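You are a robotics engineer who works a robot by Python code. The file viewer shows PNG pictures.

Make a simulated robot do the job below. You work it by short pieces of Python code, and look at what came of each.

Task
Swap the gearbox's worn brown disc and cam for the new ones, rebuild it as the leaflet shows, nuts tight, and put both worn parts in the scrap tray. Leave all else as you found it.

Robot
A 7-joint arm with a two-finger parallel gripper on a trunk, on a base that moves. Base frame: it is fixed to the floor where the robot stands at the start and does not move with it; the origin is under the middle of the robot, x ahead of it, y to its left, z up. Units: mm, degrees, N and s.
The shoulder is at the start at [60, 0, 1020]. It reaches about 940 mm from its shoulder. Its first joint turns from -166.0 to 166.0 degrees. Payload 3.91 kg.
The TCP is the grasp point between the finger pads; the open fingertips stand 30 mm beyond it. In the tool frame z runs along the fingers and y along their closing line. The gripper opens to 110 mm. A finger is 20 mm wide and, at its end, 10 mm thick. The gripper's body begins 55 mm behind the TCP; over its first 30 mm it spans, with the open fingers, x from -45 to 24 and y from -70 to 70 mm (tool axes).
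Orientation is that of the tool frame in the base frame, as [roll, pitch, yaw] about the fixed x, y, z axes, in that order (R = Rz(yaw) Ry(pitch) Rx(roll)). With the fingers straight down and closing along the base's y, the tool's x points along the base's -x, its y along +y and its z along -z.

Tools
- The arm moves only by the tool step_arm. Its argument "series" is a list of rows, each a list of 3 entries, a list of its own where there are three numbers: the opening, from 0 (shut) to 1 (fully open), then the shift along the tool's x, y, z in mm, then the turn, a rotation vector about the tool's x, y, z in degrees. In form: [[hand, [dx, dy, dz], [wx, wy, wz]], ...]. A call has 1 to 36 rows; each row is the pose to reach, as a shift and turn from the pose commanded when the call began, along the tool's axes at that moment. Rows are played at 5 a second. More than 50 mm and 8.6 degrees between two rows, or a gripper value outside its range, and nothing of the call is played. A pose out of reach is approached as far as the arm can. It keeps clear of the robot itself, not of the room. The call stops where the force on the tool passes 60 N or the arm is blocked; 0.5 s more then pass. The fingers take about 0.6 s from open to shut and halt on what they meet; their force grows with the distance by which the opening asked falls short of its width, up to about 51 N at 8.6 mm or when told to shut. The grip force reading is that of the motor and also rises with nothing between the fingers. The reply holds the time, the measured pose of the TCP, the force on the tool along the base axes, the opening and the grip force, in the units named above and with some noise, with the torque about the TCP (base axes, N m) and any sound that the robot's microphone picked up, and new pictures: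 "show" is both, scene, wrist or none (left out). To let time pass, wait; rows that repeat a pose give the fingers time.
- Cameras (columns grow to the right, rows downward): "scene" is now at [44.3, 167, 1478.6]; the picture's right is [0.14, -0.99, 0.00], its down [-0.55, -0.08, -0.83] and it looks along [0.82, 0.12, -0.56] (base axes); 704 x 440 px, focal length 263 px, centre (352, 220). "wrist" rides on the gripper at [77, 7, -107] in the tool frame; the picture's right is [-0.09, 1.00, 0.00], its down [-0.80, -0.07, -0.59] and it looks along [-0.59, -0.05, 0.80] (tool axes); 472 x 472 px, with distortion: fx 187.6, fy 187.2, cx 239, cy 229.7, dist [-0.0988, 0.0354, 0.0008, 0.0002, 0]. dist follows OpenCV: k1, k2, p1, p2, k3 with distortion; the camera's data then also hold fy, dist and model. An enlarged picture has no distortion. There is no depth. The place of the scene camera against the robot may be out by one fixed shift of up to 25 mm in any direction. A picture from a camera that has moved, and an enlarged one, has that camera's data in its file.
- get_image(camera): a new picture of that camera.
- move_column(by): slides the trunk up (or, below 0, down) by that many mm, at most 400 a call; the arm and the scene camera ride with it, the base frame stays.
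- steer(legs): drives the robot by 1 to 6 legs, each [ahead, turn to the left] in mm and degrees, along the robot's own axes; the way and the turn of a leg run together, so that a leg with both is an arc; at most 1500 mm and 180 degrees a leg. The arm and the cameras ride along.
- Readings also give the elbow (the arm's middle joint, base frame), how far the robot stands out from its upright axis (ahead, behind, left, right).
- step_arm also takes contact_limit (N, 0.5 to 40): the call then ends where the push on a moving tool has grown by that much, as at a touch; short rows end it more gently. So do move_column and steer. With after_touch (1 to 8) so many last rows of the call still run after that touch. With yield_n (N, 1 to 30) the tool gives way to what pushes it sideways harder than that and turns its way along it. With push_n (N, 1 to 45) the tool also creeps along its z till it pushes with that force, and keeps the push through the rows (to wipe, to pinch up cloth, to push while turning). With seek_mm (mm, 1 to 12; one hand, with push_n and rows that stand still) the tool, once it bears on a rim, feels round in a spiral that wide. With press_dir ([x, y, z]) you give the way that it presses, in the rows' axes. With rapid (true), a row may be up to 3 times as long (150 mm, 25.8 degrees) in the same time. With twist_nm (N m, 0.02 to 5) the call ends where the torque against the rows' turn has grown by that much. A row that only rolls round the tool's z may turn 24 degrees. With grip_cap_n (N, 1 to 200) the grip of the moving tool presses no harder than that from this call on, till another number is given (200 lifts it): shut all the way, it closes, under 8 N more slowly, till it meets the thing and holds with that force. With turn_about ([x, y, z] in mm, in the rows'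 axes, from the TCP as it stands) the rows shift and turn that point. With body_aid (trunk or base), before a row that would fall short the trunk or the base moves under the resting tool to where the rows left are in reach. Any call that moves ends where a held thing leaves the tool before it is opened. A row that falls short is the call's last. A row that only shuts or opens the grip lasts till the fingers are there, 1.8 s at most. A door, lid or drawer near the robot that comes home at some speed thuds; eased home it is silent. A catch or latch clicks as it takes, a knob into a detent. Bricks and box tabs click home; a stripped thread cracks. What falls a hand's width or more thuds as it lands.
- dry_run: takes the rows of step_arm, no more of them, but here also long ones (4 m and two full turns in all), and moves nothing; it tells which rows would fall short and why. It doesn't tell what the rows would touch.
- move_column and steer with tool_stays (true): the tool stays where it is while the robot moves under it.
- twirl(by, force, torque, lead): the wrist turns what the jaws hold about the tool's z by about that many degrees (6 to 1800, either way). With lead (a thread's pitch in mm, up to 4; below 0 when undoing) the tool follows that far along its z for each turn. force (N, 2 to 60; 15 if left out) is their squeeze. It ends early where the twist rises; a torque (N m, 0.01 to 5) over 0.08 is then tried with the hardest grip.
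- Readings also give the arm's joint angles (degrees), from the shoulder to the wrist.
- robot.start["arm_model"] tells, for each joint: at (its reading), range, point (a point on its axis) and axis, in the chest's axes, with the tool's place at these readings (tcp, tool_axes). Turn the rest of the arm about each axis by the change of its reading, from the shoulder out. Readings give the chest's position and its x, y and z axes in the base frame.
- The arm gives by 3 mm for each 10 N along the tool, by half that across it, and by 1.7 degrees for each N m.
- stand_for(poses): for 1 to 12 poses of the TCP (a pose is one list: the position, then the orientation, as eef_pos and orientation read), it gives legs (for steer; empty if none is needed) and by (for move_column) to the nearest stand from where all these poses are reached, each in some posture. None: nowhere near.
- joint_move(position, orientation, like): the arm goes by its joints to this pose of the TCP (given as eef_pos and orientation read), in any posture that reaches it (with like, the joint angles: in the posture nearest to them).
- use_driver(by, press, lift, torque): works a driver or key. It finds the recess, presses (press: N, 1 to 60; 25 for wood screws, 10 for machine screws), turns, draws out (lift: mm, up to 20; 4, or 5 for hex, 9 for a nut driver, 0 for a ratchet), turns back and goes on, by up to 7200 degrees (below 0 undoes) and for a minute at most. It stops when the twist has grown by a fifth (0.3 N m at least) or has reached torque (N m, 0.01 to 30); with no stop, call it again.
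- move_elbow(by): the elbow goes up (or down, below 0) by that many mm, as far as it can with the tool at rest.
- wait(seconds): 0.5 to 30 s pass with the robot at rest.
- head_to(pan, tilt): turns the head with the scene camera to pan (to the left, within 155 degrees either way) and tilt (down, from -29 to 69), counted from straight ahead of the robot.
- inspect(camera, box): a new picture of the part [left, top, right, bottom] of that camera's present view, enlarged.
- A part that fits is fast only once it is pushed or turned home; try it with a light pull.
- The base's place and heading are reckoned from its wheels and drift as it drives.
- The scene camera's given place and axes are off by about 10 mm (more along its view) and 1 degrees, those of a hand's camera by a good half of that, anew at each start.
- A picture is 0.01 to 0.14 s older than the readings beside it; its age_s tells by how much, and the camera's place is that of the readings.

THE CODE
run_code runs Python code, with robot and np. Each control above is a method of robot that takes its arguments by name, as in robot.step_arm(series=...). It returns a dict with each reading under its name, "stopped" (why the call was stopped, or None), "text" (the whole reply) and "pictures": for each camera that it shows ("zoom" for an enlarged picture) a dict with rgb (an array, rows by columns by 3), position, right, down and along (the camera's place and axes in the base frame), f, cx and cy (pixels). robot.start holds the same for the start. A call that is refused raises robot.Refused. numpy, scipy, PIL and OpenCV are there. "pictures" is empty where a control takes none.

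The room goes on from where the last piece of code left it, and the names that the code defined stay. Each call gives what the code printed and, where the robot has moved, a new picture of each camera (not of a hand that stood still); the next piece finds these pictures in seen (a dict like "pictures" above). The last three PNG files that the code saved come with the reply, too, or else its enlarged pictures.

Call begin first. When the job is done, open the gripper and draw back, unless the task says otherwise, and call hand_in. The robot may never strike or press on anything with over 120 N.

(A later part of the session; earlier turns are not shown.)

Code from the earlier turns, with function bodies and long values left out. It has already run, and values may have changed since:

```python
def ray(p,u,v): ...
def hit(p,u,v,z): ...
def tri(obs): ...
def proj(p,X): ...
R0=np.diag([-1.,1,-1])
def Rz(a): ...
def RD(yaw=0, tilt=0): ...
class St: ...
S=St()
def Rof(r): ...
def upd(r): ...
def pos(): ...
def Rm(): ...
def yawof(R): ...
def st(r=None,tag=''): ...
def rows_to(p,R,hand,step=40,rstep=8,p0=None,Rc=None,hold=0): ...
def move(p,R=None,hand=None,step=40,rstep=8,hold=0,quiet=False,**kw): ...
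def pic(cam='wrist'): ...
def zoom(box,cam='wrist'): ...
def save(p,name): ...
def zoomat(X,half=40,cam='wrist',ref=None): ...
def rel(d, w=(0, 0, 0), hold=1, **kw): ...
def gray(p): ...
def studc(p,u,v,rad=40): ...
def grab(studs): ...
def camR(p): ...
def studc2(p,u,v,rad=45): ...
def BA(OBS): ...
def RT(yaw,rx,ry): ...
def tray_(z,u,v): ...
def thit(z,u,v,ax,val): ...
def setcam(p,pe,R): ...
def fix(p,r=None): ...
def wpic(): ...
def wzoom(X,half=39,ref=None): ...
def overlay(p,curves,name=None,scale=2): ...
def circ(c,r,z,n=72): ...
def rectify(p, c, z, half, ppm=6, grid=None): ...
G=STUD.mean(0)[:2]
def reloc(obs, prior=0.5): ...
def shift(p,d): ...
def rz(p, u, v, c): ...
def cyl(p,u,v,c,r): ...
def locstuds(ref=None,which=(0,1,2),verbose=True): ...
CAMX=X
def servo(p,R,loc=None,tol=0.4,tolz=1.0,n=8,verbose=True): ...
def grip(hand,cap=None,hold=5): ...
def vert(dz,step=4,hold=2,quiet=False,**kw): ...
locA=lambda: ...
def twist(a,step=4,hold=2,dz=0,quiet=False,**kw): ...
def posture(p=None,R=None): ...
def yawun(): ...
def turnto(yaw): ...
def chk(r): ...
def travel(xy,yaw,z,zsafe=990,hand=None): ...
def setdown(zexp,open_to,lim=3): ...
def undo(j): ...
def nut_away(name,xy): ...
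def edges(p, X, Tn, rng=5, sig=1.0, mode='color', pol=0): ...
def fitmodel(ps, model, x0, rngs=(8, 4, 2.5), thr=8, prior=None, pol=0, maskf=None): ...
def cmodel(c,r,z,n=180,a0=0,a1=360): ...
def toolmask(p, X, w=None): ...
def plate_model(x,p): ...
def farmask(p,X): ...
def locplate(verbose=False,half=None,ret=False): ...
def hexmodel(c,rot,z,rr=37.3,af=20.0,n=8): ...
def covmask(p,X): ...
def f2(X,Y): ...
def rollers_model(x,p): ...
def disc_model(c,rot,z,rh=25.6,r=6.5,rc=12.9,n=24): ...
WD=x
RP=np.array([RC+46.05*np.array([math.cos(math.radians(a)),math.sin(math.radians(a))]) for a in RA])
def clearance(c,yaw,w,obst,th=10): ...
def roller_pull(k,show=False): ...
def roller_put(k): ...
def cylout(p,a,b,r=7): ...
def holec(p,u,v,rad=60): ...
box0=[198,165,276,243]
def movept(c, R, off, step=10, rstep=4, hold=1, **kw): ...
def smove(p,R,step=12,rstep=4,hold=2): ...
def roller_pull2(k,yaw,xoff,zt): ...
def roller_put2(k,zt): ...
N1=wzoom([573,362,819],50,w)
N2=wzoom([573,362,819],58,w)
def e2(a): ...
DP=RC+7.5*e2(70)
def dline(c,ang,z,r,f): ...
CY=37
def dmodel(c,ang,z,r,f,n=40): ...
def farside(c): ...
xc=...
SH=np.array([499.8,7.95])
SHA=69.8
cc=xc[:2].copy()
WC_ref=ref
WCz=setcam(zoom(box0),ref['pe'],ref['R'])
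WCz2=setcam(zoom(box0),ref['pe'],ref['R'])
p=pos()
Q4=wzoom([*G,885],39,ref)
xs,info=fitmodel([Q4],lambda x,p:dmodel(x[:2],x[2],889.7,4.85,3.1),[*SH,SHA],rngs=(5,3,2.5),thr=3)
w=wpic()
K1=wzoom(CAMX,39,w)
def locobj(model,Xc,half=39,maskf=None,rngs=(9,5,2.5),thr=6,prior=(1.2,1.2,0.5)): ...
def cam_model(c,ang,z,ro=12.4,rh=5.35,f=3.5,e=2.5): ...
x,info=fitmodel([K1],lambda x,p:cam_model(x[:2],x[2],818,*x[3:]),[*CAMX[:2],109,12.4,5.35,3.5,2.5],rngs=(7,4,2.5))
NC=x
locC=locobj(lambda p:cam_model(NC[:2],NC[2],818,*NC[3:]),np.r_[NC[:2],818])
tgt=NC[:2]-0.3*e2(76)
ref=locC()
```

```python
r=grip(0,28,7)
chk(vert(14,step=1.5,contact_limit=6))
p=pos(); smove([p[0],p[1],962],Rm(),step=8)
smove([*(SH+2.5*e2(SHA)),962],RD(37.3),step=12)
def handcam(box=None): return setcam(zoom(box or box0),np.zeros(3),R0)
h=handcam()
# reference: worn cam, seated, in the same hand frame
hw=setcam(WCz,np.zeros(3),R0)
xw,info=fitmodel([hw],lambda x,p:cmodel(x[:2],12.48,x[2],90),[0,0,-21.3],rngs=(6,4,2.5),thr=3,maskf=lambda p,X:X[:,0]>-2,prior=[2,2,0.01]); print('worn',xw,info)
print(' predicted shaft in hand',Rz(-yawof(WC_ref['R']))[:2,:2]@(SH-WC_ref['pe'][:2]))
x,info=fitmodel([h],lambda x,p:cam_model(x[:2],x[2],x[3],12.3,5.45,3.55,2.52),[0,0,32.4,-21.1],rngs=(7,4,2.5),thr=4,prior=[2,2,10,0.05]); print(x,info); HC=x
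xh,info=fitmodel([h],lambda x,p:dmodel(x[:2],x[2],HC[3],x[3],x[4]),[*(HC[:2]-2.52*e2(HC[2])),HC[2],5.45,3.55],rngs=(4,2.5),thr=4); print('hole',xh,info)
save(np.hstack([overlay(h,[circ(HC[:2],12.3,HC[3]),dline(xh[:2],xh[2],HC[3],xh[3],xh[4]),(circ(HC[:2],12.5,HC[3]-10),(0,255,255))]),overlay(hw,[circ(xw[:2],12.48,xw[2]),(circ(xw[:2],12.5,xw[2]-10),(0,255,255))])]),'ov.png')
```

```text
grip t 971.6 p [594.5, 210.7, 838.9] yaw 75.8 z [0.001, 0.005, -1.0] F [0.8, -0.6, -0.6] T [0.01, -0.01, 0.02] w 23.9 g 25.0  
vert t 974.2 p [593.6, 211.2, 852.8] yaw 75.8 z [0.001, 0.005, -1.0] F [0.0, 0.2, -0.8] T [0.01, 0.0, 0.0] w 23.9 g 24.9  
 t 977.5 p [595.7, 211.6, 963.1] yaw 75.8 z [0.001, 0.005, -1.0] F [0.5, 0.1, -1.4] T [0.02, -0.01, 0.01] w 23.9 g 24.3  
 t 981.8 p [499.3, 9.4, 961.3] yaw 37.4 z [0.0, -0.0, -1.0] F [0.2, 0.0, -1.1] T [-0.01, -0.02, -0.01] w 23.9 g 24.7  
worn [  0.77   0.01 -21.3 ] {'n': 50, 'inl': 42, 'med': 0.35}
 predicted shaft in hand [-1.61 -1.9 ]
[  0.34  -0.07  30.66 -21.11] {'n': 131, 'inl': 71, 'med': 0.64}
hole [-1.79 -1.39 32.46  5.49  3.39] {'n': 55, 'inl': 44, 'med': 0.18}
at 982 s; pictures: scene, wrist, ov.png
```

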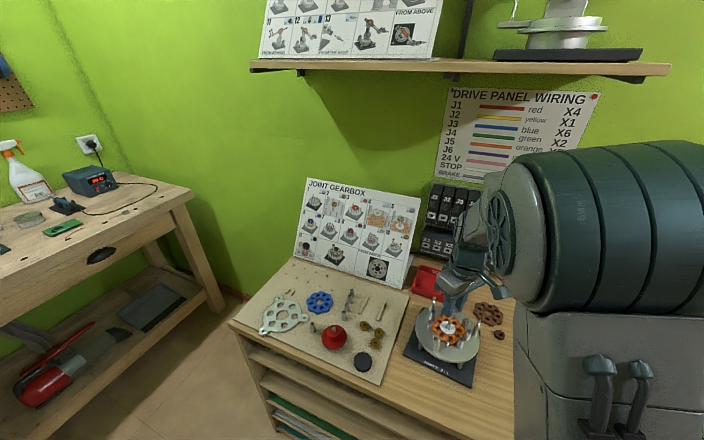

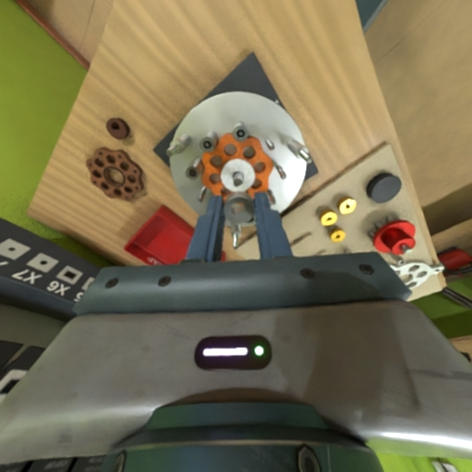

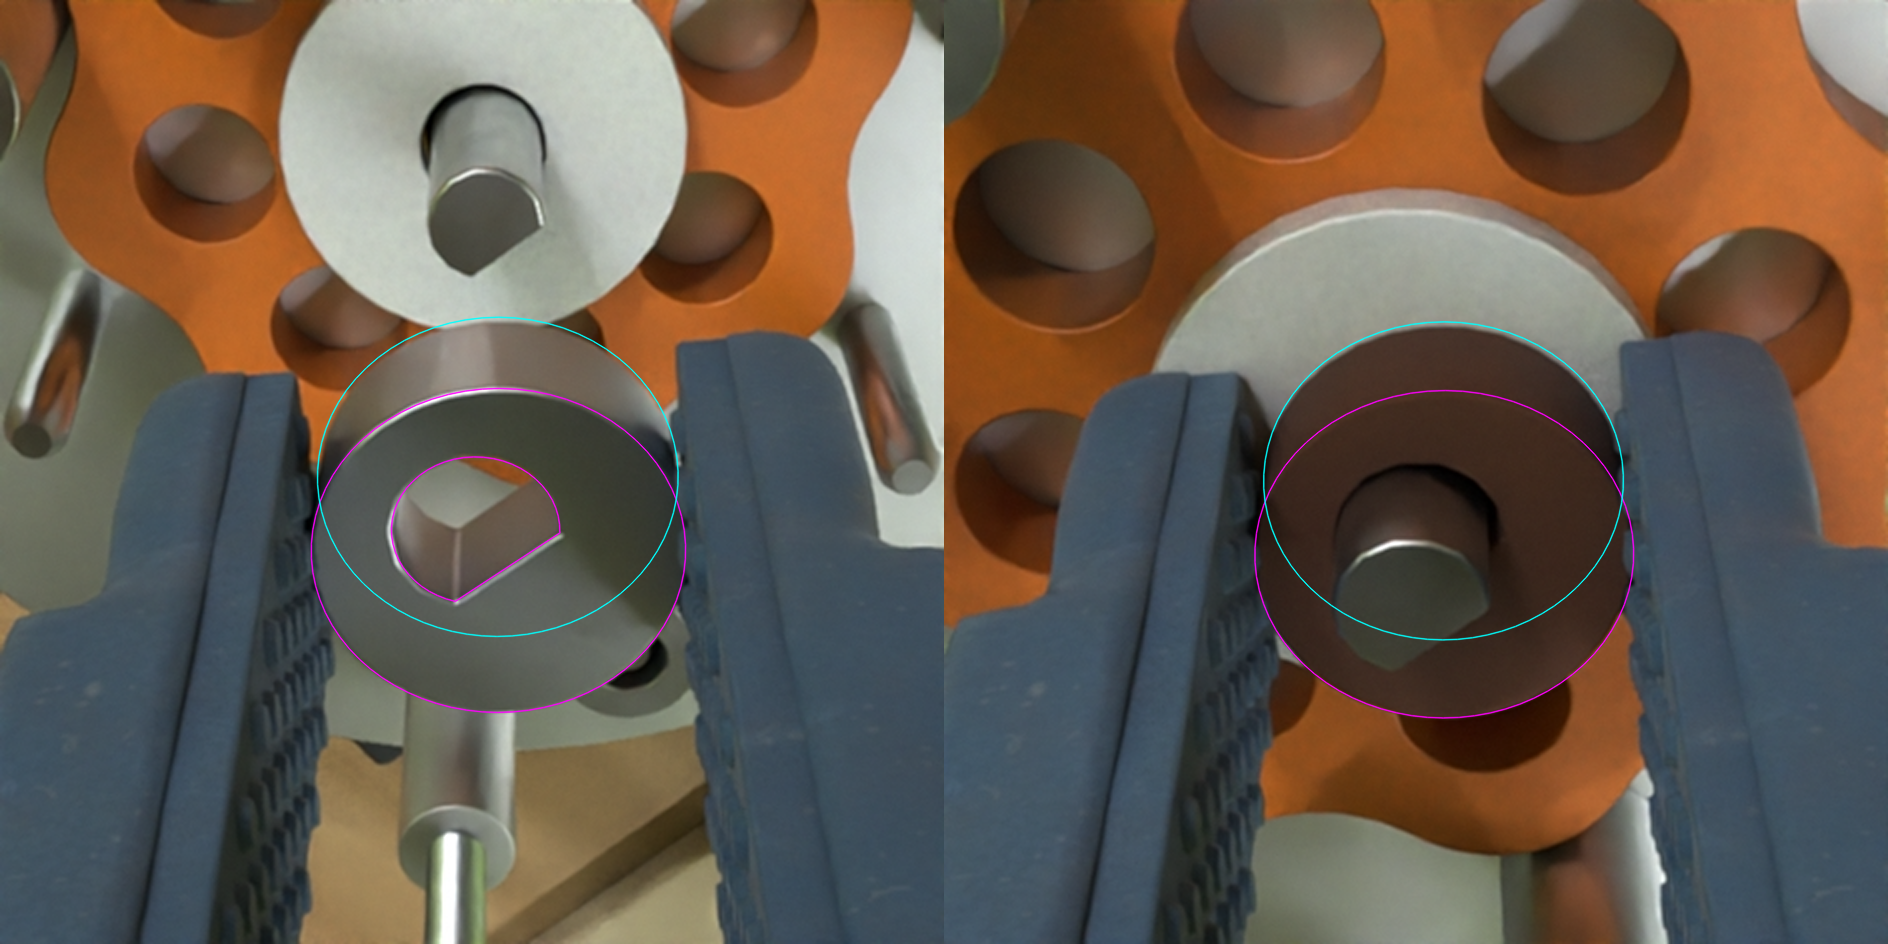

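```python
SH=np.array([499.83,7.95]); CYN=69.75-xh[2]
T=SH-Rz(CYN)[:2,:2]@xh[:2]; print(T,CYN)
smove([*T,928],RD(CYN),step=8)
ref=servo([*T,922.5],RD(CYN),locplate,tol=0.28,tolz=0.8,n=14)
r=vert(-6,step=0.5,contact_limit=3.5)
ref=locplate(True); print(ref['pe'][:2]-T)
h=handcam()
```

```text
[500.41  10.14] 37.28847737786625
 t 983.3 p [502.2, 10.8, 928.2] yaw 37.0 z [-0.002, -0.003, -1.0] F [-0.7, -0.1, 0.3] T [0.0, 0.01, 0.02] w 23.9 g 24.6  
servo 13 pe [500.9   10.52 922.02] err [-0.49 -0.38  0.48] rot [ 0.12  0.34 -0.21]
vert t 995.4 p [500.7, 9.3, 916.5] yaw 37.5 z [0.006, -0.002, -1.0] F [-1.1, -0.1, -0.8] T [0.0, 0.02, 0.0] w 23.9 g 24.8  
plate [-0.64  0.29 -0.14] {'n': 175, 'inl': 145, 'med': 0.21} pe [500.28   9.92 916.47]
[-0.13 -0.22]
at 995 s; pictures: scene, wrist, 1230_zoom.png, 1233_zoom.png, 1234_zoom.png
```

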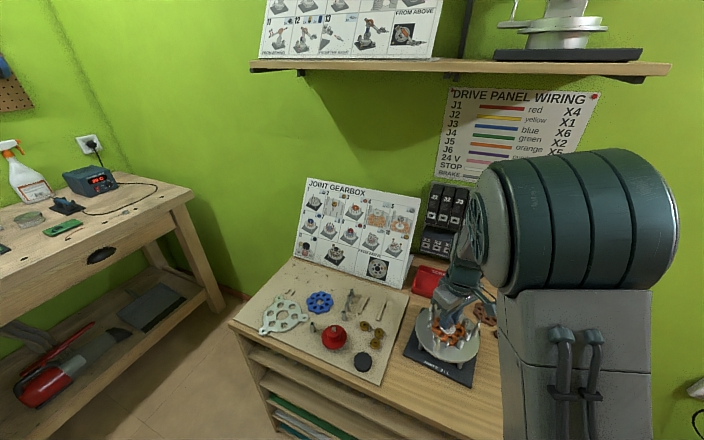

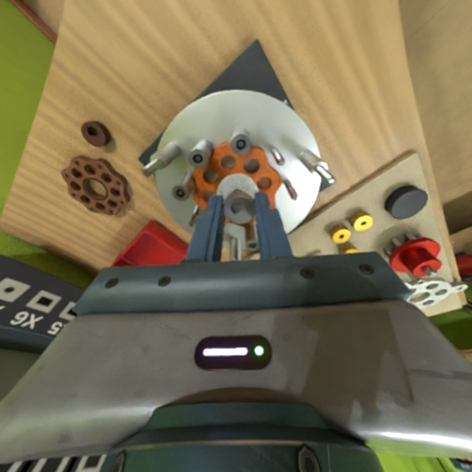

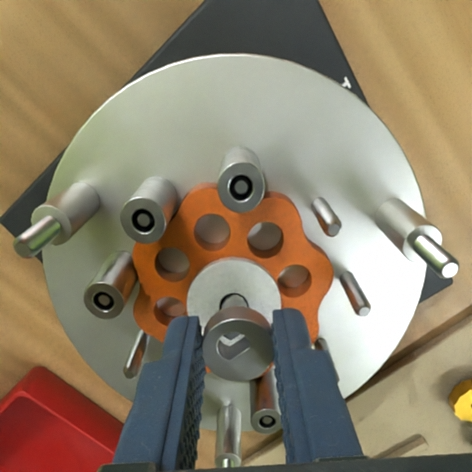

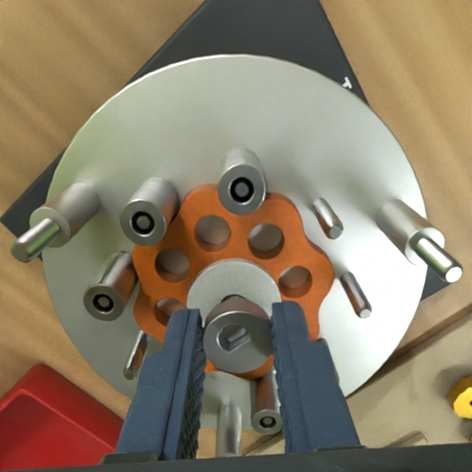

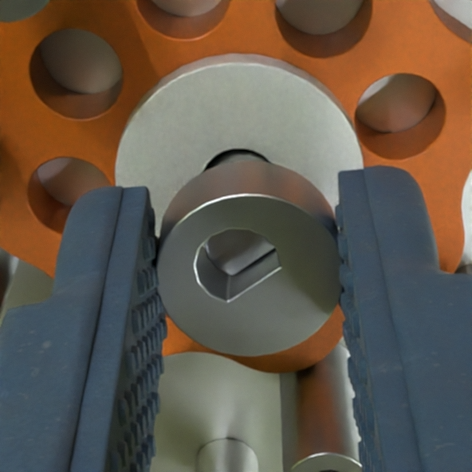

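```python
r=vert(-19,step=0.7,contact_limit=6)
ref=locplate(True); h=handcam()
if ref['pe'][2]<902.8:
    grip(0.27,hold=3); grip(0.34,hold=2)
    chk(vert(24,step=4))
    ref=locplate(True); Q5=wzoom([*G,885],39,ref)
    chk(move([*G,965],Rm(),quiet=True)); travel([560,8],0,965,zsafe=965,hand=0.9)
    ref=locplate(True); Q6=wzoom([*G,885],39,ref); Q7=wzoom([*G,870],62,ref)
    xc2,info=fitmodel([Q5,Q6],lambda x,p:cmodel(x[:2],x[2],x[3],90),[*(SH+2.5*e2(SHA)),12.4,880.6],rngs=(6,4,2.5),thr=3,maskf=farside(cc),prior=[1,1,1,1]); print('cam',xc2,info)
    xs,info=fitmodel([Q6],lambda x,p:dmodel(x[:2],x[2],889.7,4.85,3.1),[*SH,SHA],rngs=(5,3,2.5),thr=3); print('shaft',xs,info)
    xo,info=fitmodel([Q7],lambda x,p:disc_model(x[:2],x[2],866.8,25.56,6.6,0),[G[0]-.9,G[1]-2.3,2.5],rngs=(4,2.5,1.5),maskf=lambda p,X:(np.linalg.norm(X[:,:2]-G,axis=1)>21)); print('orange',xo,info)
    save(np.hstack([overlay(q,[circ(xc2[:2],xc2[2],xc2[3]),(circ(xc2[:2],xc2[2],xc2[3]-10),(0,255,255))]) for q in (Q5,Q6)]),'ov.png')
```

```text
vert t 1000.6 p [499.6, 10.2, 903.1] yaw 37.3 z [0.004, -0.002, -1.0] F [-3.4, -0.6, 0.6] T [-0.01, 0.1, 0.0] w 23.9 g 24.7 STOP:stopped in row 24: the force on the tool changed by as much as was asked; the commanded pose now lies on the row's line, as far along as the tool got 
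plate [-0.06  0.23 -0.05] {'n': 176, 'inl': 146, 'med': 0.22} pe [500.4   10.16 902.63]
grip t 1002.0 p [500.3, 9.5, 902.0] yaw 37.3 z [0.004, -0.002, -1.0] F [0.2, 0.3, -0.3] T [0.03, 0.03, 0.0] w 29.8 g 0.0  
grip t 1002.8 p [500.3, 9.6, 901.9] yaw 37.3 z [0.004, -0.002, -1.0] F [1.5, 0.1, -0.7] T [0.0, -0.02, -0.01] w 37.8 g 0.1  
vert t 1004.5 p [501.5, 10.0, 926.7] yaw 37.3 z [0.004, -0.002, -1.0] F [-0.6, 0.2, -0.1] T [-0.01, 0.02, 0.02] w 37.8 g 0.0  
plate [-0.15 -0.36  0.14] {'n': 170, 'inl': 138, 'med': 0.24} pe [502.16  10.12 926.12]
 t 1007.9 p [559.5, 8.3, 966.7] yaw 0.5 z [0.003, 0.007, -1.0] F [-0.2, -0.5, -0.2] T [0.01, 0.0, 0.01] w 99.0 g 0.1  
plate [-0.18 -0.23 -0.49] {'n': 213, 'inl': 193, 'med': 0.16} pe [560.17   7.75 966.07]
cam [501.34  10.53  12.35 880.48] {'n': 120, 'inl': 91, 'med': 0.33}
shaft [500.07   8.05  74.52] {'n': 52, 'inl': 19, 'med': 0.86}
orange [498.93   5.6    2.46] {'n': 151, 'inl': 140, 'med': 0.26}
at 1008 s; pictures: scene, wrist, ov.png
```

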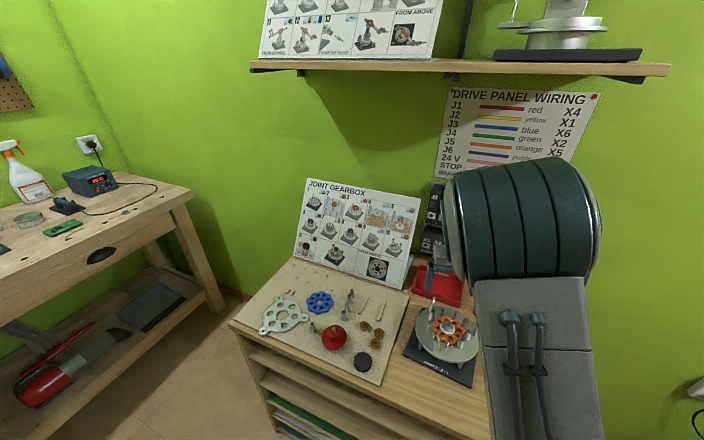

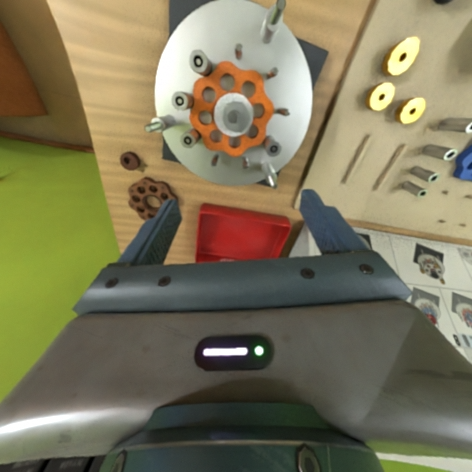

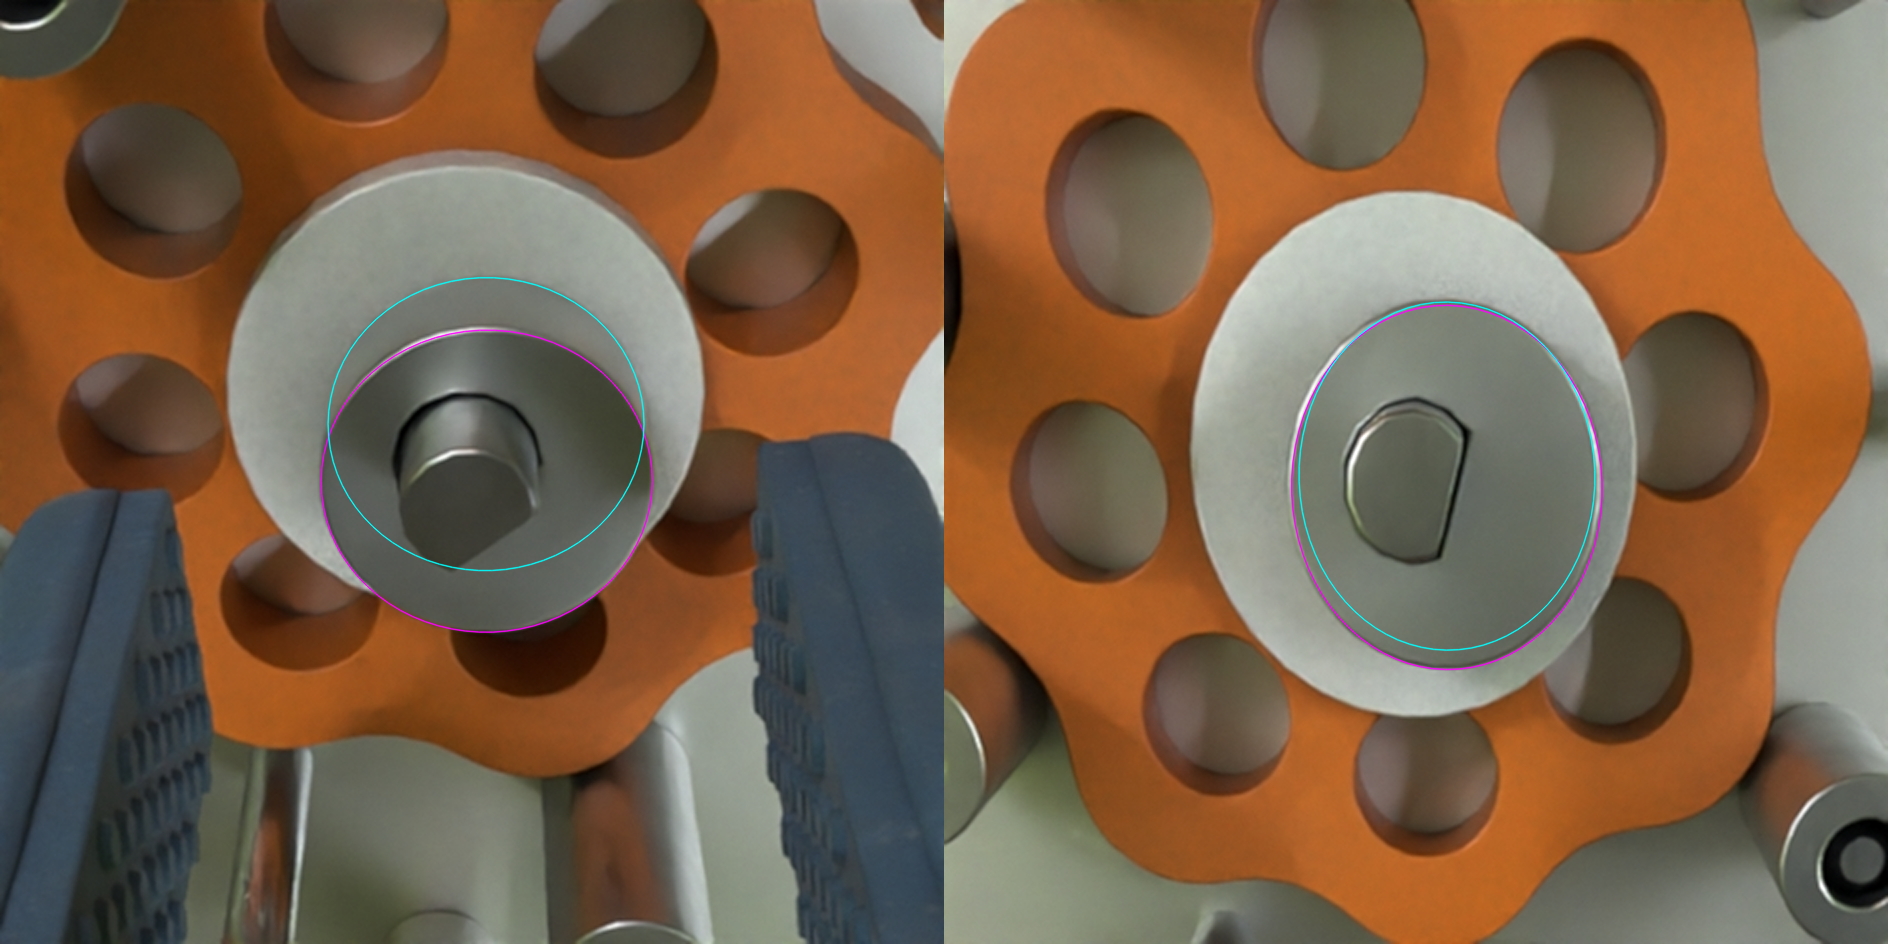

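```python
x,info=fitmodel([N1,N2],lambda x,p:disc_model(x[:2],x[2],x[3],x[4],x[5],x[6]),[572.5,364.3,25.5,819,25.56,6.6,12.9],rngs=(10,6,3,2)); print(x,info)
xa,info=fitmodel([N1],lambda x,p:disc_model(x[:2],x[2],x[3],25.56,6.63,12.9),[571.7,364,25.5,819],rngs=(8,4,2)); print(xa,info)
xb,info=fitmodel([N2],lambda x,p:disc_model(x[:2],x[2],x[3],25.56,6.63,12.9),[573.8,364.5,25.5,819],rngs=(8,4,2)); print(xb,info)
BD=(xa+xb)/2
BY=BD[2]-22.5
tgt=BD[:2]+4.5*e2(BY)
travel(tgt,BY,875,zsafe=965,hand=0.82)
w=wpic(); N3=wzoom([*BD[:2],818],58,w)
xcc,info=fitmodel([N3],lambda x,p:disc_model(x[:2],x[2],x[3],25.56,6.63,12.9),BD,rngs=(8,4,2),maskf=toolmask); print(xcc,info)
X,N=disc_model(xcc[:2],xcc[2],xcc[3],25.56,6.63,12.9)
overlay(N3,[X[i:i+24] for i in range(0,192,24)]+[X[192:]],'ov.png')
```

```text
[574.72 363.62  27.04 807.95  26.49   6.88  13.51] {'n': 393, 'inl': 279, 'med': 0.24}
[572.52 363.83  27.03 815.72] {'n': 240, 'inl': 231, 'med': 0.19}
[574.02 364.42  26.98 816.55] {'n': 240, 'inl': 223, 'med': 0.16}
 t 1012.2 p [577.2, 364.3, 876.0] yaw 4.3 z [-0.003, -0.0, -1.0] F [-0.1, -0.1, -0.4] T [0.01, -0.02, 0.02] w 90.7 g 0.0  
[573.15 364.44  26.98 816.88] {'n': 240, 'inl': 238, 'med': 0.15}
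at 1012 s; pictures: scene, wrist, ov.png
```

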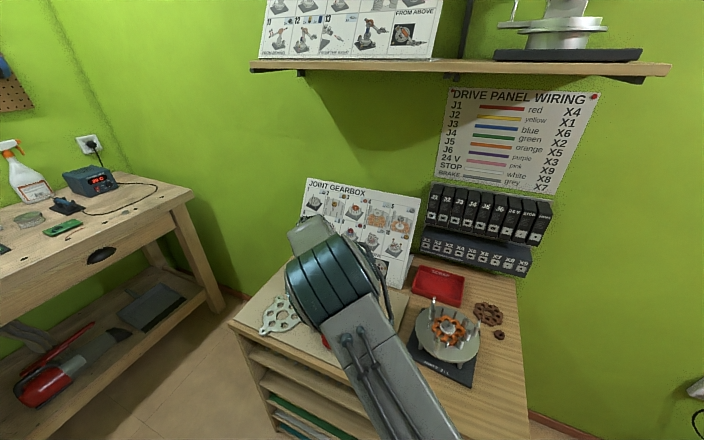

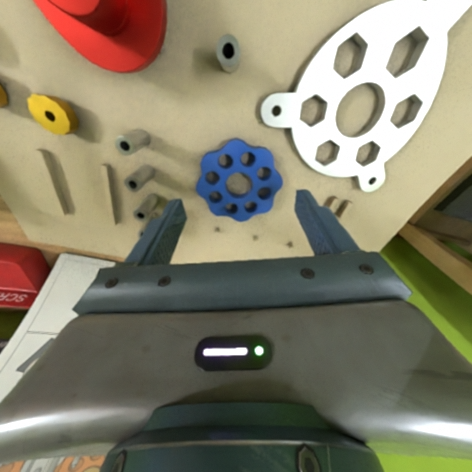

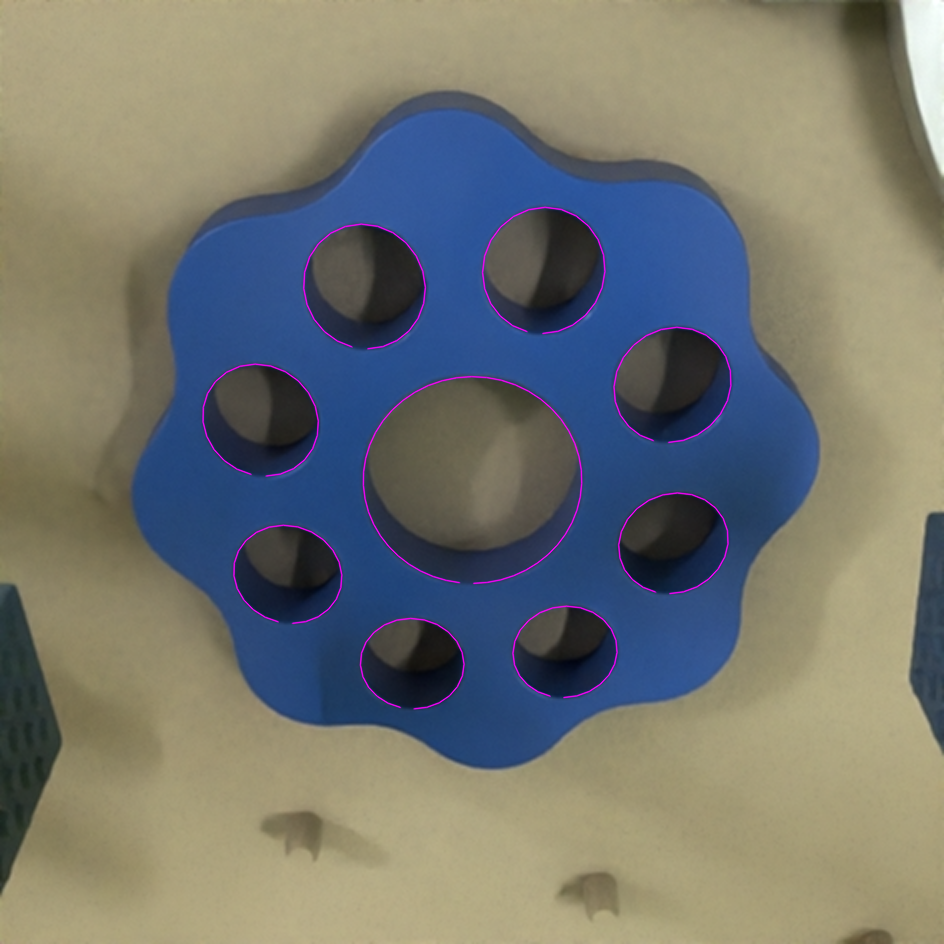

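```python
BD=xcc.copy(); BY=BD[2]-22.5; tgt=BD[:2]+4.5*e2(BY)
locD=locobj(lambda p:disc_model(BD[:2],BD[2],BD[3],25.56,6.63,12.9),np.r_[BD[:2],BD[3]],half=66,prior=(2,2,2))
smove([*tgt,855],RD(BY),step=6)
ref=servo([*tgt,852],RD(BY),locD,tol=0.5); print(S.pinfo)
r=vert(BD[3]+21-ref['pe'][2],step=1.2,contact_limit=3)
ref=servo([*tgt,BD[3]+21],RD(BY),locD,tol=0.5,tolz=0.7,n=4); print(S.pinfo)
r=grip(0,28,7)
chk(vert(12,step=1.5,contact_limit=6))
p=pos(); smove([p[0],p[1],965],Rm(),step=8)
smove([*DP,965],RD(70),step=14)
boxD=[172,138,306,272]
def inhand_disc():
    h=handcam(boxD)
    x,info=fitmodel([h],lambda x,p:disc_model(x[:2],x[2],x[3],25.56,6.63,12.9),[-4.5,0,22.5,-21],rngs=(7,4,2),maskf=toolmask); print('in hand',x,info)
    X,N=disc_model(x[:2],x[2],x[3],25.56,6.63,12.9)
    overlay(h,[X[i:i+24] for i in range(0,192,24)]+[X[192:]],'ov.png'); return x
HD=inhand_disc()
```

```text
t 1013.5 p [578.7, 365.5, 854.2] yaw 4.8 z [0.005, -0.001, -1.0] F [0.2, 0.7, -0.4] T [0.02, -0.02, -0.01] w 90.7 g 0.0  
servo 7 pe [577.73 365.08 851.33] err [-0.1  -0.29  0.67] rot [0.08 0.21 0.28]
(array([-0.27,  0.36,  0.29]), {'n': 242, 'inl': 240, 'med': 0.21})
vert t 1021.9 p [577.5, 366.7, 837.2] yaw 4.2 z [0.004, -0.001, -1.0] F [0.7, 0.1, 0.1] T [-0.02, 0.02, -0.01] w 90.7 g 0.0  
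servo 3 pe [578.02 364.45 838.23] err [-0.39  0.34 -0.35] rot [-0.27 -0.42 -0.22]
(array([-0.23,  0.4 , -0.48]), {'n': 243, 'inl': 235, 'med': 0.19})
grip t 1026.0 p [577.6, 364.7, 837.5] yaw 4.7 z [-0.007, 0.003, -1.0] F [0.1, 0.7, 0.0] T [-0.01, 0.0, -0.01] w 79.3 g 24.4  
vert t 1028.2 p [577.2, 363.9, 850.8] yaw 4.8 z [-0.004, 0.003, -1.0] F [0.4, -0.3, -0.7] T [0.0, 0.0, 0.02] w 79.3 g 24.0  
 t 1031.7 p [576.6, 364.3, 964.5] yaw 4.8 z [-0.007, 0.003, -1.0] F [0.7, 0.0, -0.4] T [0.01, -0.01, -0.01] w 79.3 g 24.4  
 t 1037.4 p [501.5, 15.2, 964.3] yaw 69.8 z [0.007, -0.001, -1.0] F [0.3, 0.1, 0.2] T [-0.01, 0.0, -0.02] w 79.3 g 24.1  
in hand [ -4.87  -0.06  22.27 -20.83] {'n': 236, 'inl': 184, 'med': 0.36}
at 1037 s; pictures: scene, wrist, ov.png
```

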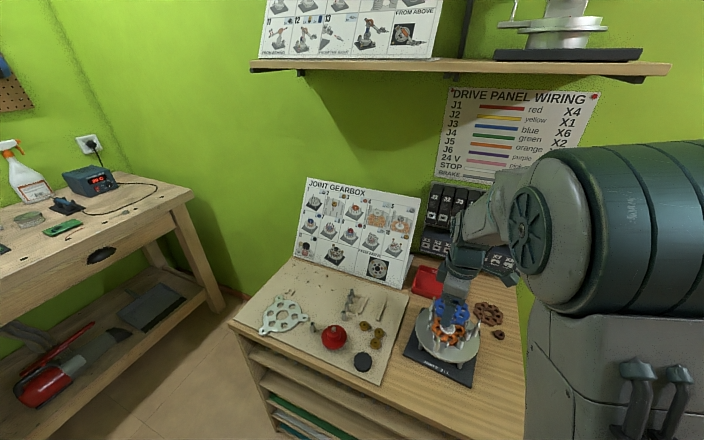

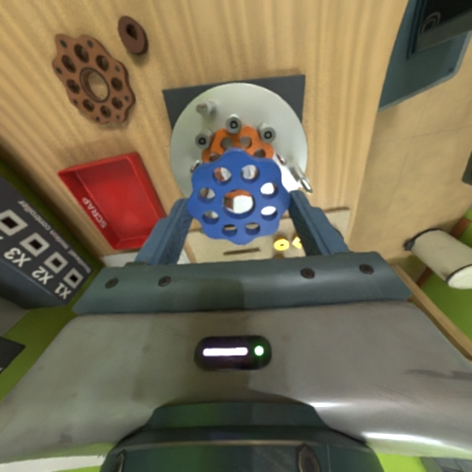

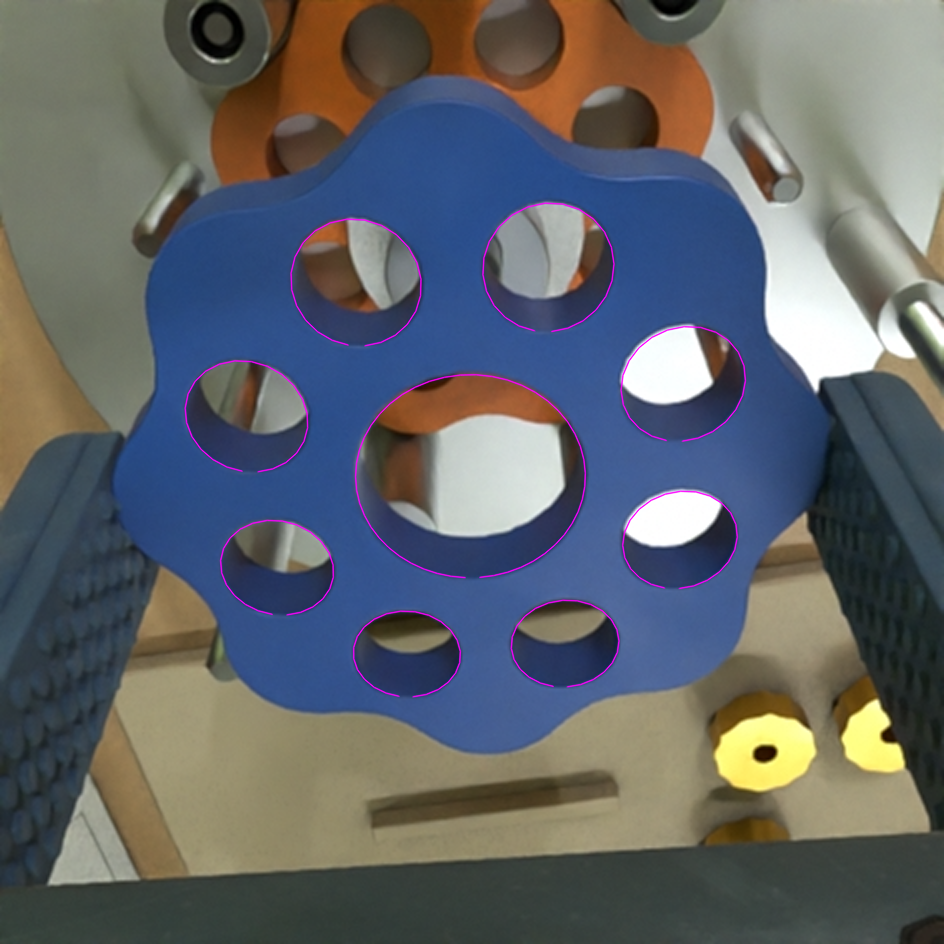

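```python
DY=92.55-HD[2]; DC=np.array([500.9,10.38]); T=DC-Rz(DY)[:2,:2]@HD[:2]; print(T,DY)
smove([*T,928],RD(DY),step=6)
ref=servo([*T,922],RD(DY),locplate,tol=0.3,tolz=0.8,n=12); print(S.pinfo)
r=vert(913-ref['pe'][2],step=0.5,contact_limit=3)
ref=locplate(True); print(ref['pe'][:2]-T)
if not r['stopped']:
    ref=servo([*T,913],RD(DY),locplate,tol=0.3,tolz=0.8,n=6)
    r=vert(-6,step=0.5,contact_limit=4)
    ref=locplate(True); print(ref['pe'][:2]-T)
HD2=inhand_disc()
```

```text
[502.49  14.98] 70.28257221516711
 t 1039.3 p [502.8, 14.8, 929.0] yaw 70.2 z [-0.003, 0.001, -1.0] F [0.4, 0.4, -0.1] T [-0.01, 0.03, -0.02] w 79.3 g 24.0  
servo 11 pe [502.22  14.96 921.85] err [0.27 0.02 0.15] rot [ 0.03 -0.22  0.08]
{'n': 170, 'inl': 144, 'med': 0.24}
vert t 1049.6 p [501.5, 15.1, 919.1] yaw 70.2 z [-0.003, 0.001, -1.0] F [0.0, -0.1, -0.3] T [0.03, -0.03, -0.01] w 79.3 g 23.9 STOP:stopped in row 9: the force on the tool changed by as much as was asked; the commanded pose now lies on the row's line, as far along as the tool got 
plate [ 0.2  -0.2  -0.03] {'n': 177, 'inl': 148, 'med': 0.28} pe [502.58  15.18 919.45]
[0.09 0.2 ]
in hand [ -4.86  -0.05  22.23 -20.87] {'n': 239, 'inl': 207, 'med': 0.37}
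at 1050 s; pictures: scene, wrist, ov.png
```

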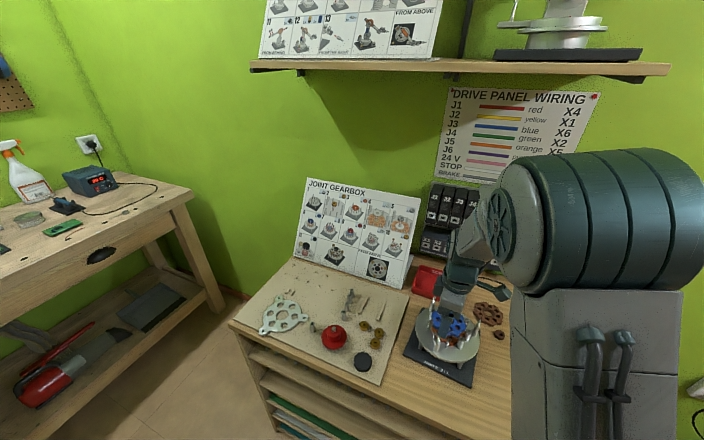

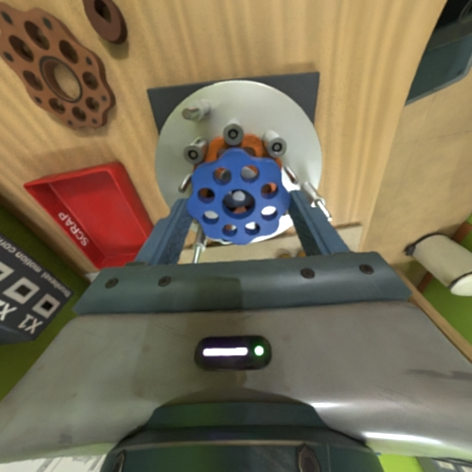

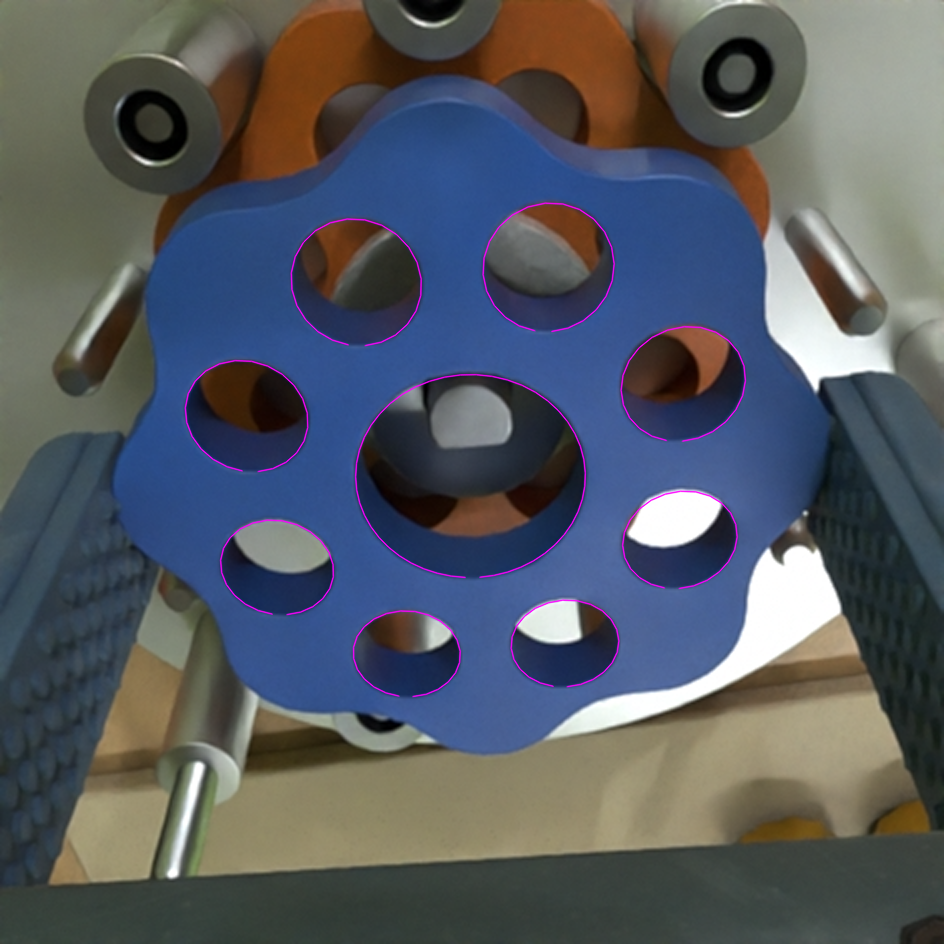

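```python
def prof_model(c,rot,z,Rr=46.,rr=8.,e=2.5,n=360):
    t=np.linspace(0,2*np.pi,n,endpoint=False)
    x=Rr*np.cos(t)+e*np.cos(9*t); y=Rr*np.sin(t)+e*np.sin(9*t)
    dx=-Rr*np.sin(t)-9*e*np.sin(9*t); dy=Rr*np.cos(t)+9*e*np.cos(9*t); L=np.hypot(dx,dy); nx,ny=dy/L,-dx/L
    Q=Rz(rot)[:2,:2]; P2=np.c_[x-rr*nx,y-rr*ny]@Q.T+np.array(c); N=np.c_[nx,ny]@Q.T
    return np.c_[P2,np.full(n,z)],np.c_[N,np.zeros(n)]
def farm(model):
    def m(p,X): 
        N=model()[1]; return (((X[:,:2]-p['position'][:2])*N[:,:2]).sum(1)>0)
    return m
xp,info=fitmodel([N3],lambda x,p:prof_model(BD[:2],x[0],BD[3],x[1],x[2],x[3]),[BD[2]-22.5,46,8,2.5],rngs=(6,3,2),maskf=farm(lambda:prof_model(BD[:2],BD[2]-22.5,BD[3]))); print('profile',xp,info,BD[2]-22.5)
RM={}
for k in (3,4,5,8):
    x,info=fitmodel([Q7],lambda x,p:cmodel(x[:2],6.97,888.6,48),RP[k],rngs=(5,3,2),thr=4); RM[k]=x; print(k,x-RP[k],info)
cn=ref['pe'][:2]+Rz(yawof(ref['R']))[:2,:2]@HD2[:2]; an=yawof(ref['R'])+HD2[2]; print(cn,an)
def clr(c,a):
    X,_=prof_model(c,a-22.5,0,*xp[1:],n=1440); return {k:round(float(np.linalg.norm(X[:,:2]-RM[k],axis=1).min()-7),2) for k in RM}
print('now',clr(cn,an)); print('worn',clr(WD[:2],WD[2])); print('worn2',clr([500.17,9.93],1.34))
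for da in (-1.5,-1,-.5,.5,1): print(da,clr(cn,an+da))
zs=zoomat([*G,885],20,'scene')
```

```text
profile [ 4.44 46.22  8.05  2.46] {'n': 239, 'inl': 238, 'med': 0.11} 4.482296615368458
3 [-0.43 -0.06] {'n': 26, 'inl': 18, 'med': 0.4}
4 [ 0.   -0.03] {'n': 46, 'inl': 25, 'med': 0.53}
5 [0.04 0.08] {'n': 47, 'inl': 37, 'med': 0.23}
8 [-0.   -0.09] {'n': 47, 'inl': 36, 'med': 0.21}
[500.98  10.59] 92.42735806446461
now {3: 1.68, 4: 1.34, 5: 1.13, 8: 0.41}
worn {3: 1.33, 4: 1.04, 5: 0.96, 8: 0.77}
worn2 {3: 0.82, 4: 0.47, 5: 0.45, 8: 1.19}
-1.5 {3: 1.94, 4: 1.36, 5: 0.91, 8: 0.06}
-1 {3: 1.85, 4: 1.35, 5: 0.98, 8: 0.19}
-0.5 {3: 1.76, 4: 1.34, 5: 1.05, 8: 0.31}
0.5 {3: 1.61, 4: 1.34, 5: 1.21, 8: 0.48}
1 {3: 1.54, 4: 1.35, 5: 1.3, 8: 0.52}
at 1050 s; pictures: 1344_zoom.png
```

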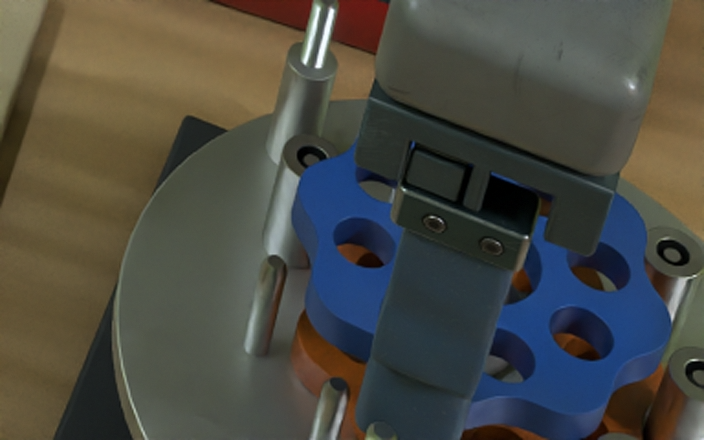

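```python
DY=92.8-HD2[2]; T1=np.array([500.45,10.0])-Rz(DY)[:2,:2]@HD2[:2]
chk(vert(2,step=1))
ref=servo([*T1,921],RD(DY),locplate,tol=0.3,tolz=0.8,n=10)
r=vert(914-ref['pe'][2],step=0.5,contact_limit=3)
ref=locplate(True); print(ref['pe'][:2]-T1)
if not r['stopped']:
    T=np.array([500.95,10.4])-Rz(DY)[:2,:2]@HD2[:2]
    ref=servo([*T,913],RD(DY),locplate,tol=0.3,tolz=0.8,n=8)
    r=vert(-6,step=0.5,contact_limit=4)
    ref=locplate(True); print(ref['pe'][:2]-T)
HD2=inhand_disc()
```

```text
vert t 1050.5 p [502.8, 16.1, 921.0] yaw 70.2 z [-0.004, -0.0, -1.0] F [0.0, -1.0, -1.0] T [-0.02, 0.01, 0.02] w 79.3 g 24.6  
servo 9 pe [502.12  14.91 920.7 ] err [-0.11 -0.31  0.3 ] rot [ 0.06 -0.13 -0.23]
vert t 1060.4 p [503.6, 13.9, 915.5] yaw 70.1 z [0.0, -0.0, -1.0] F [0.1, 0.7, -0.7] T [-0.03, -0.03, 0.03] w 79.3 g 24.3  
plate [-1.4   0.17 -0.1 ] {'n': 184, 'inl': 158, 'med': 0.26} pe [502.46  14.25 914.5 ]
[ 0.45 -0.35]
servo 7 pe [503.17  15.07 912.99] err [-0.65 -0.07  0.01] rot [ 0.06 -0.13 -0.13]
vert t 1067.0 p [503.8, 15.8, 912.5] yaw 70.7 z [-0.002, -0.001, -1.0] F [0.1, -0.1, 1.6] T [-0.02, 0.03, -0.01] w 79.3 g 24.1 STOP:stopped in row 6: the force on the tool changed by as much as was asked; the commanded pose now lies on the row's line, as far along as the tool got 
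plate [-1.16 -1.14  0.05] {'n': 187, 'inl': 169, 'med': 0.23} pe [503.01  15.51 912.18]
[0.49 0.51]
in hand [ -4.84  -0.06  22.26 -20.93] {'n': 236, 'inl': 205, 'med': 0.34}
at 1067 s; pictures: scene, wrist, ov.png
```

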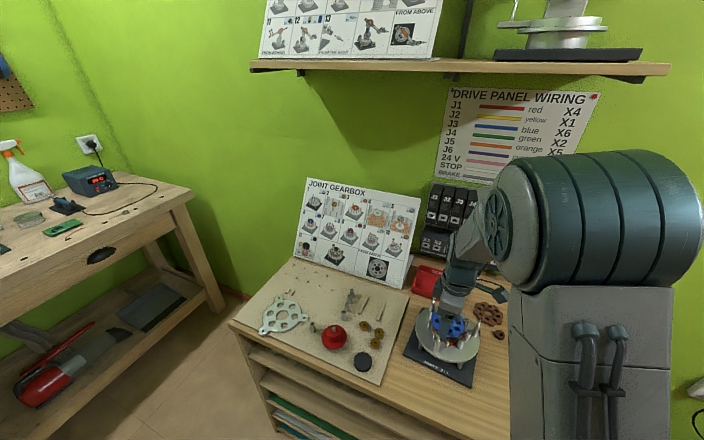

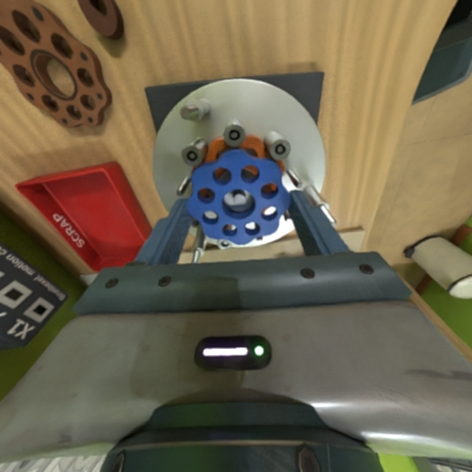

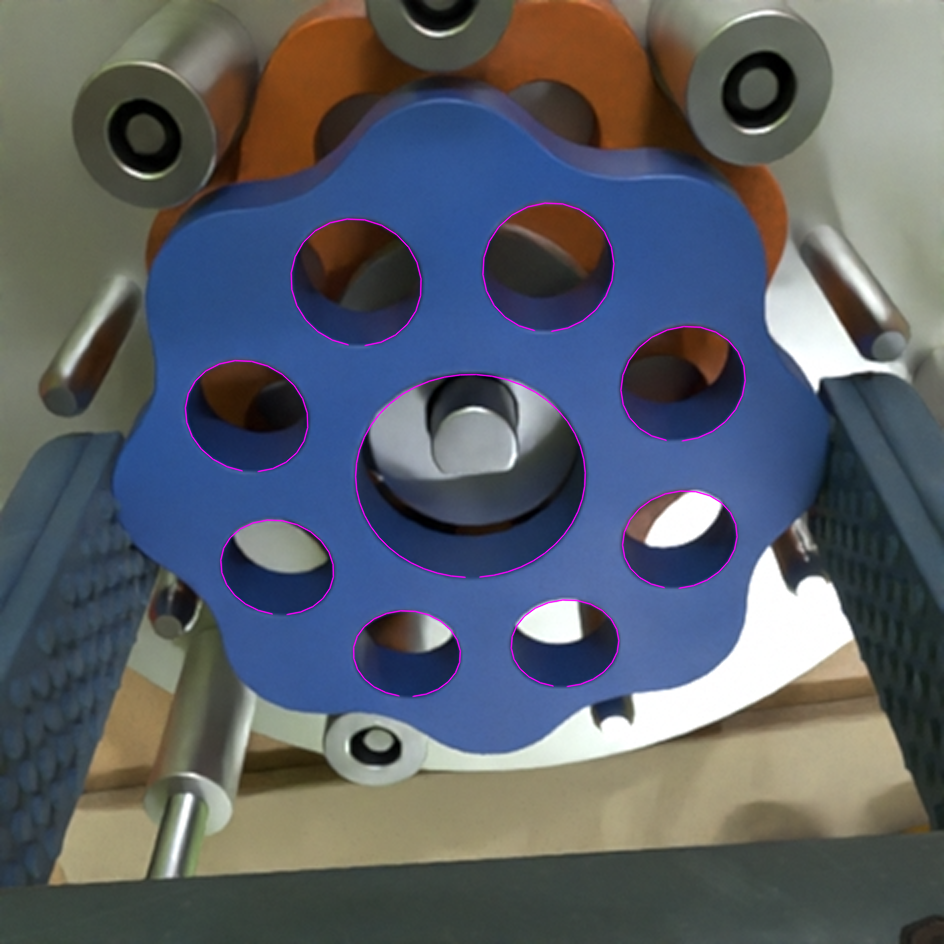

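```python
T=np.array([500.9,10.3])-Rz(DY)[:2,:2]@HD2[:2]
for i in range(8):
    ref=locplate(); e=T-ref['pe'][:2]; print(i,ref['pe'],e)
    if ref['pe'][2]<909.5: break
    if np.linalg.norm(e)>0.25:
        r=rel([e[0]*0.8,e[1]*0.8,0.3],hold=2); ref=locplate(); print('  ->',ref['pe'],T-ref['pe'][:2])
    r=vert(-4,step=0.5,contact_limit=3)
HD2=inhand_disc()
```

```text
0 [503.01  15.51 912.18] [-0.56 -0.63]
  -> [501.97  15.58 911.93] [ 0.49 -0.7 ]
vert t 1069.8 p [500.4, 14.5, 908.4] yaw 70.7 z [-0.002, -0.001, -1.0] F [-0.1, -0.1, 0.1] T [0.01, 0.0, 0.01] w 79.3 g 24.4  
1 [501.31  15.29 908.27] [ 1.14 -0.4 ]
in hand [ -4.84  -0.06  22.25 -20.91] {'n': 234, 'inl': 206, 'med': 0.33}
at 1070 s; pictures: scene, wrist, ov.png
```

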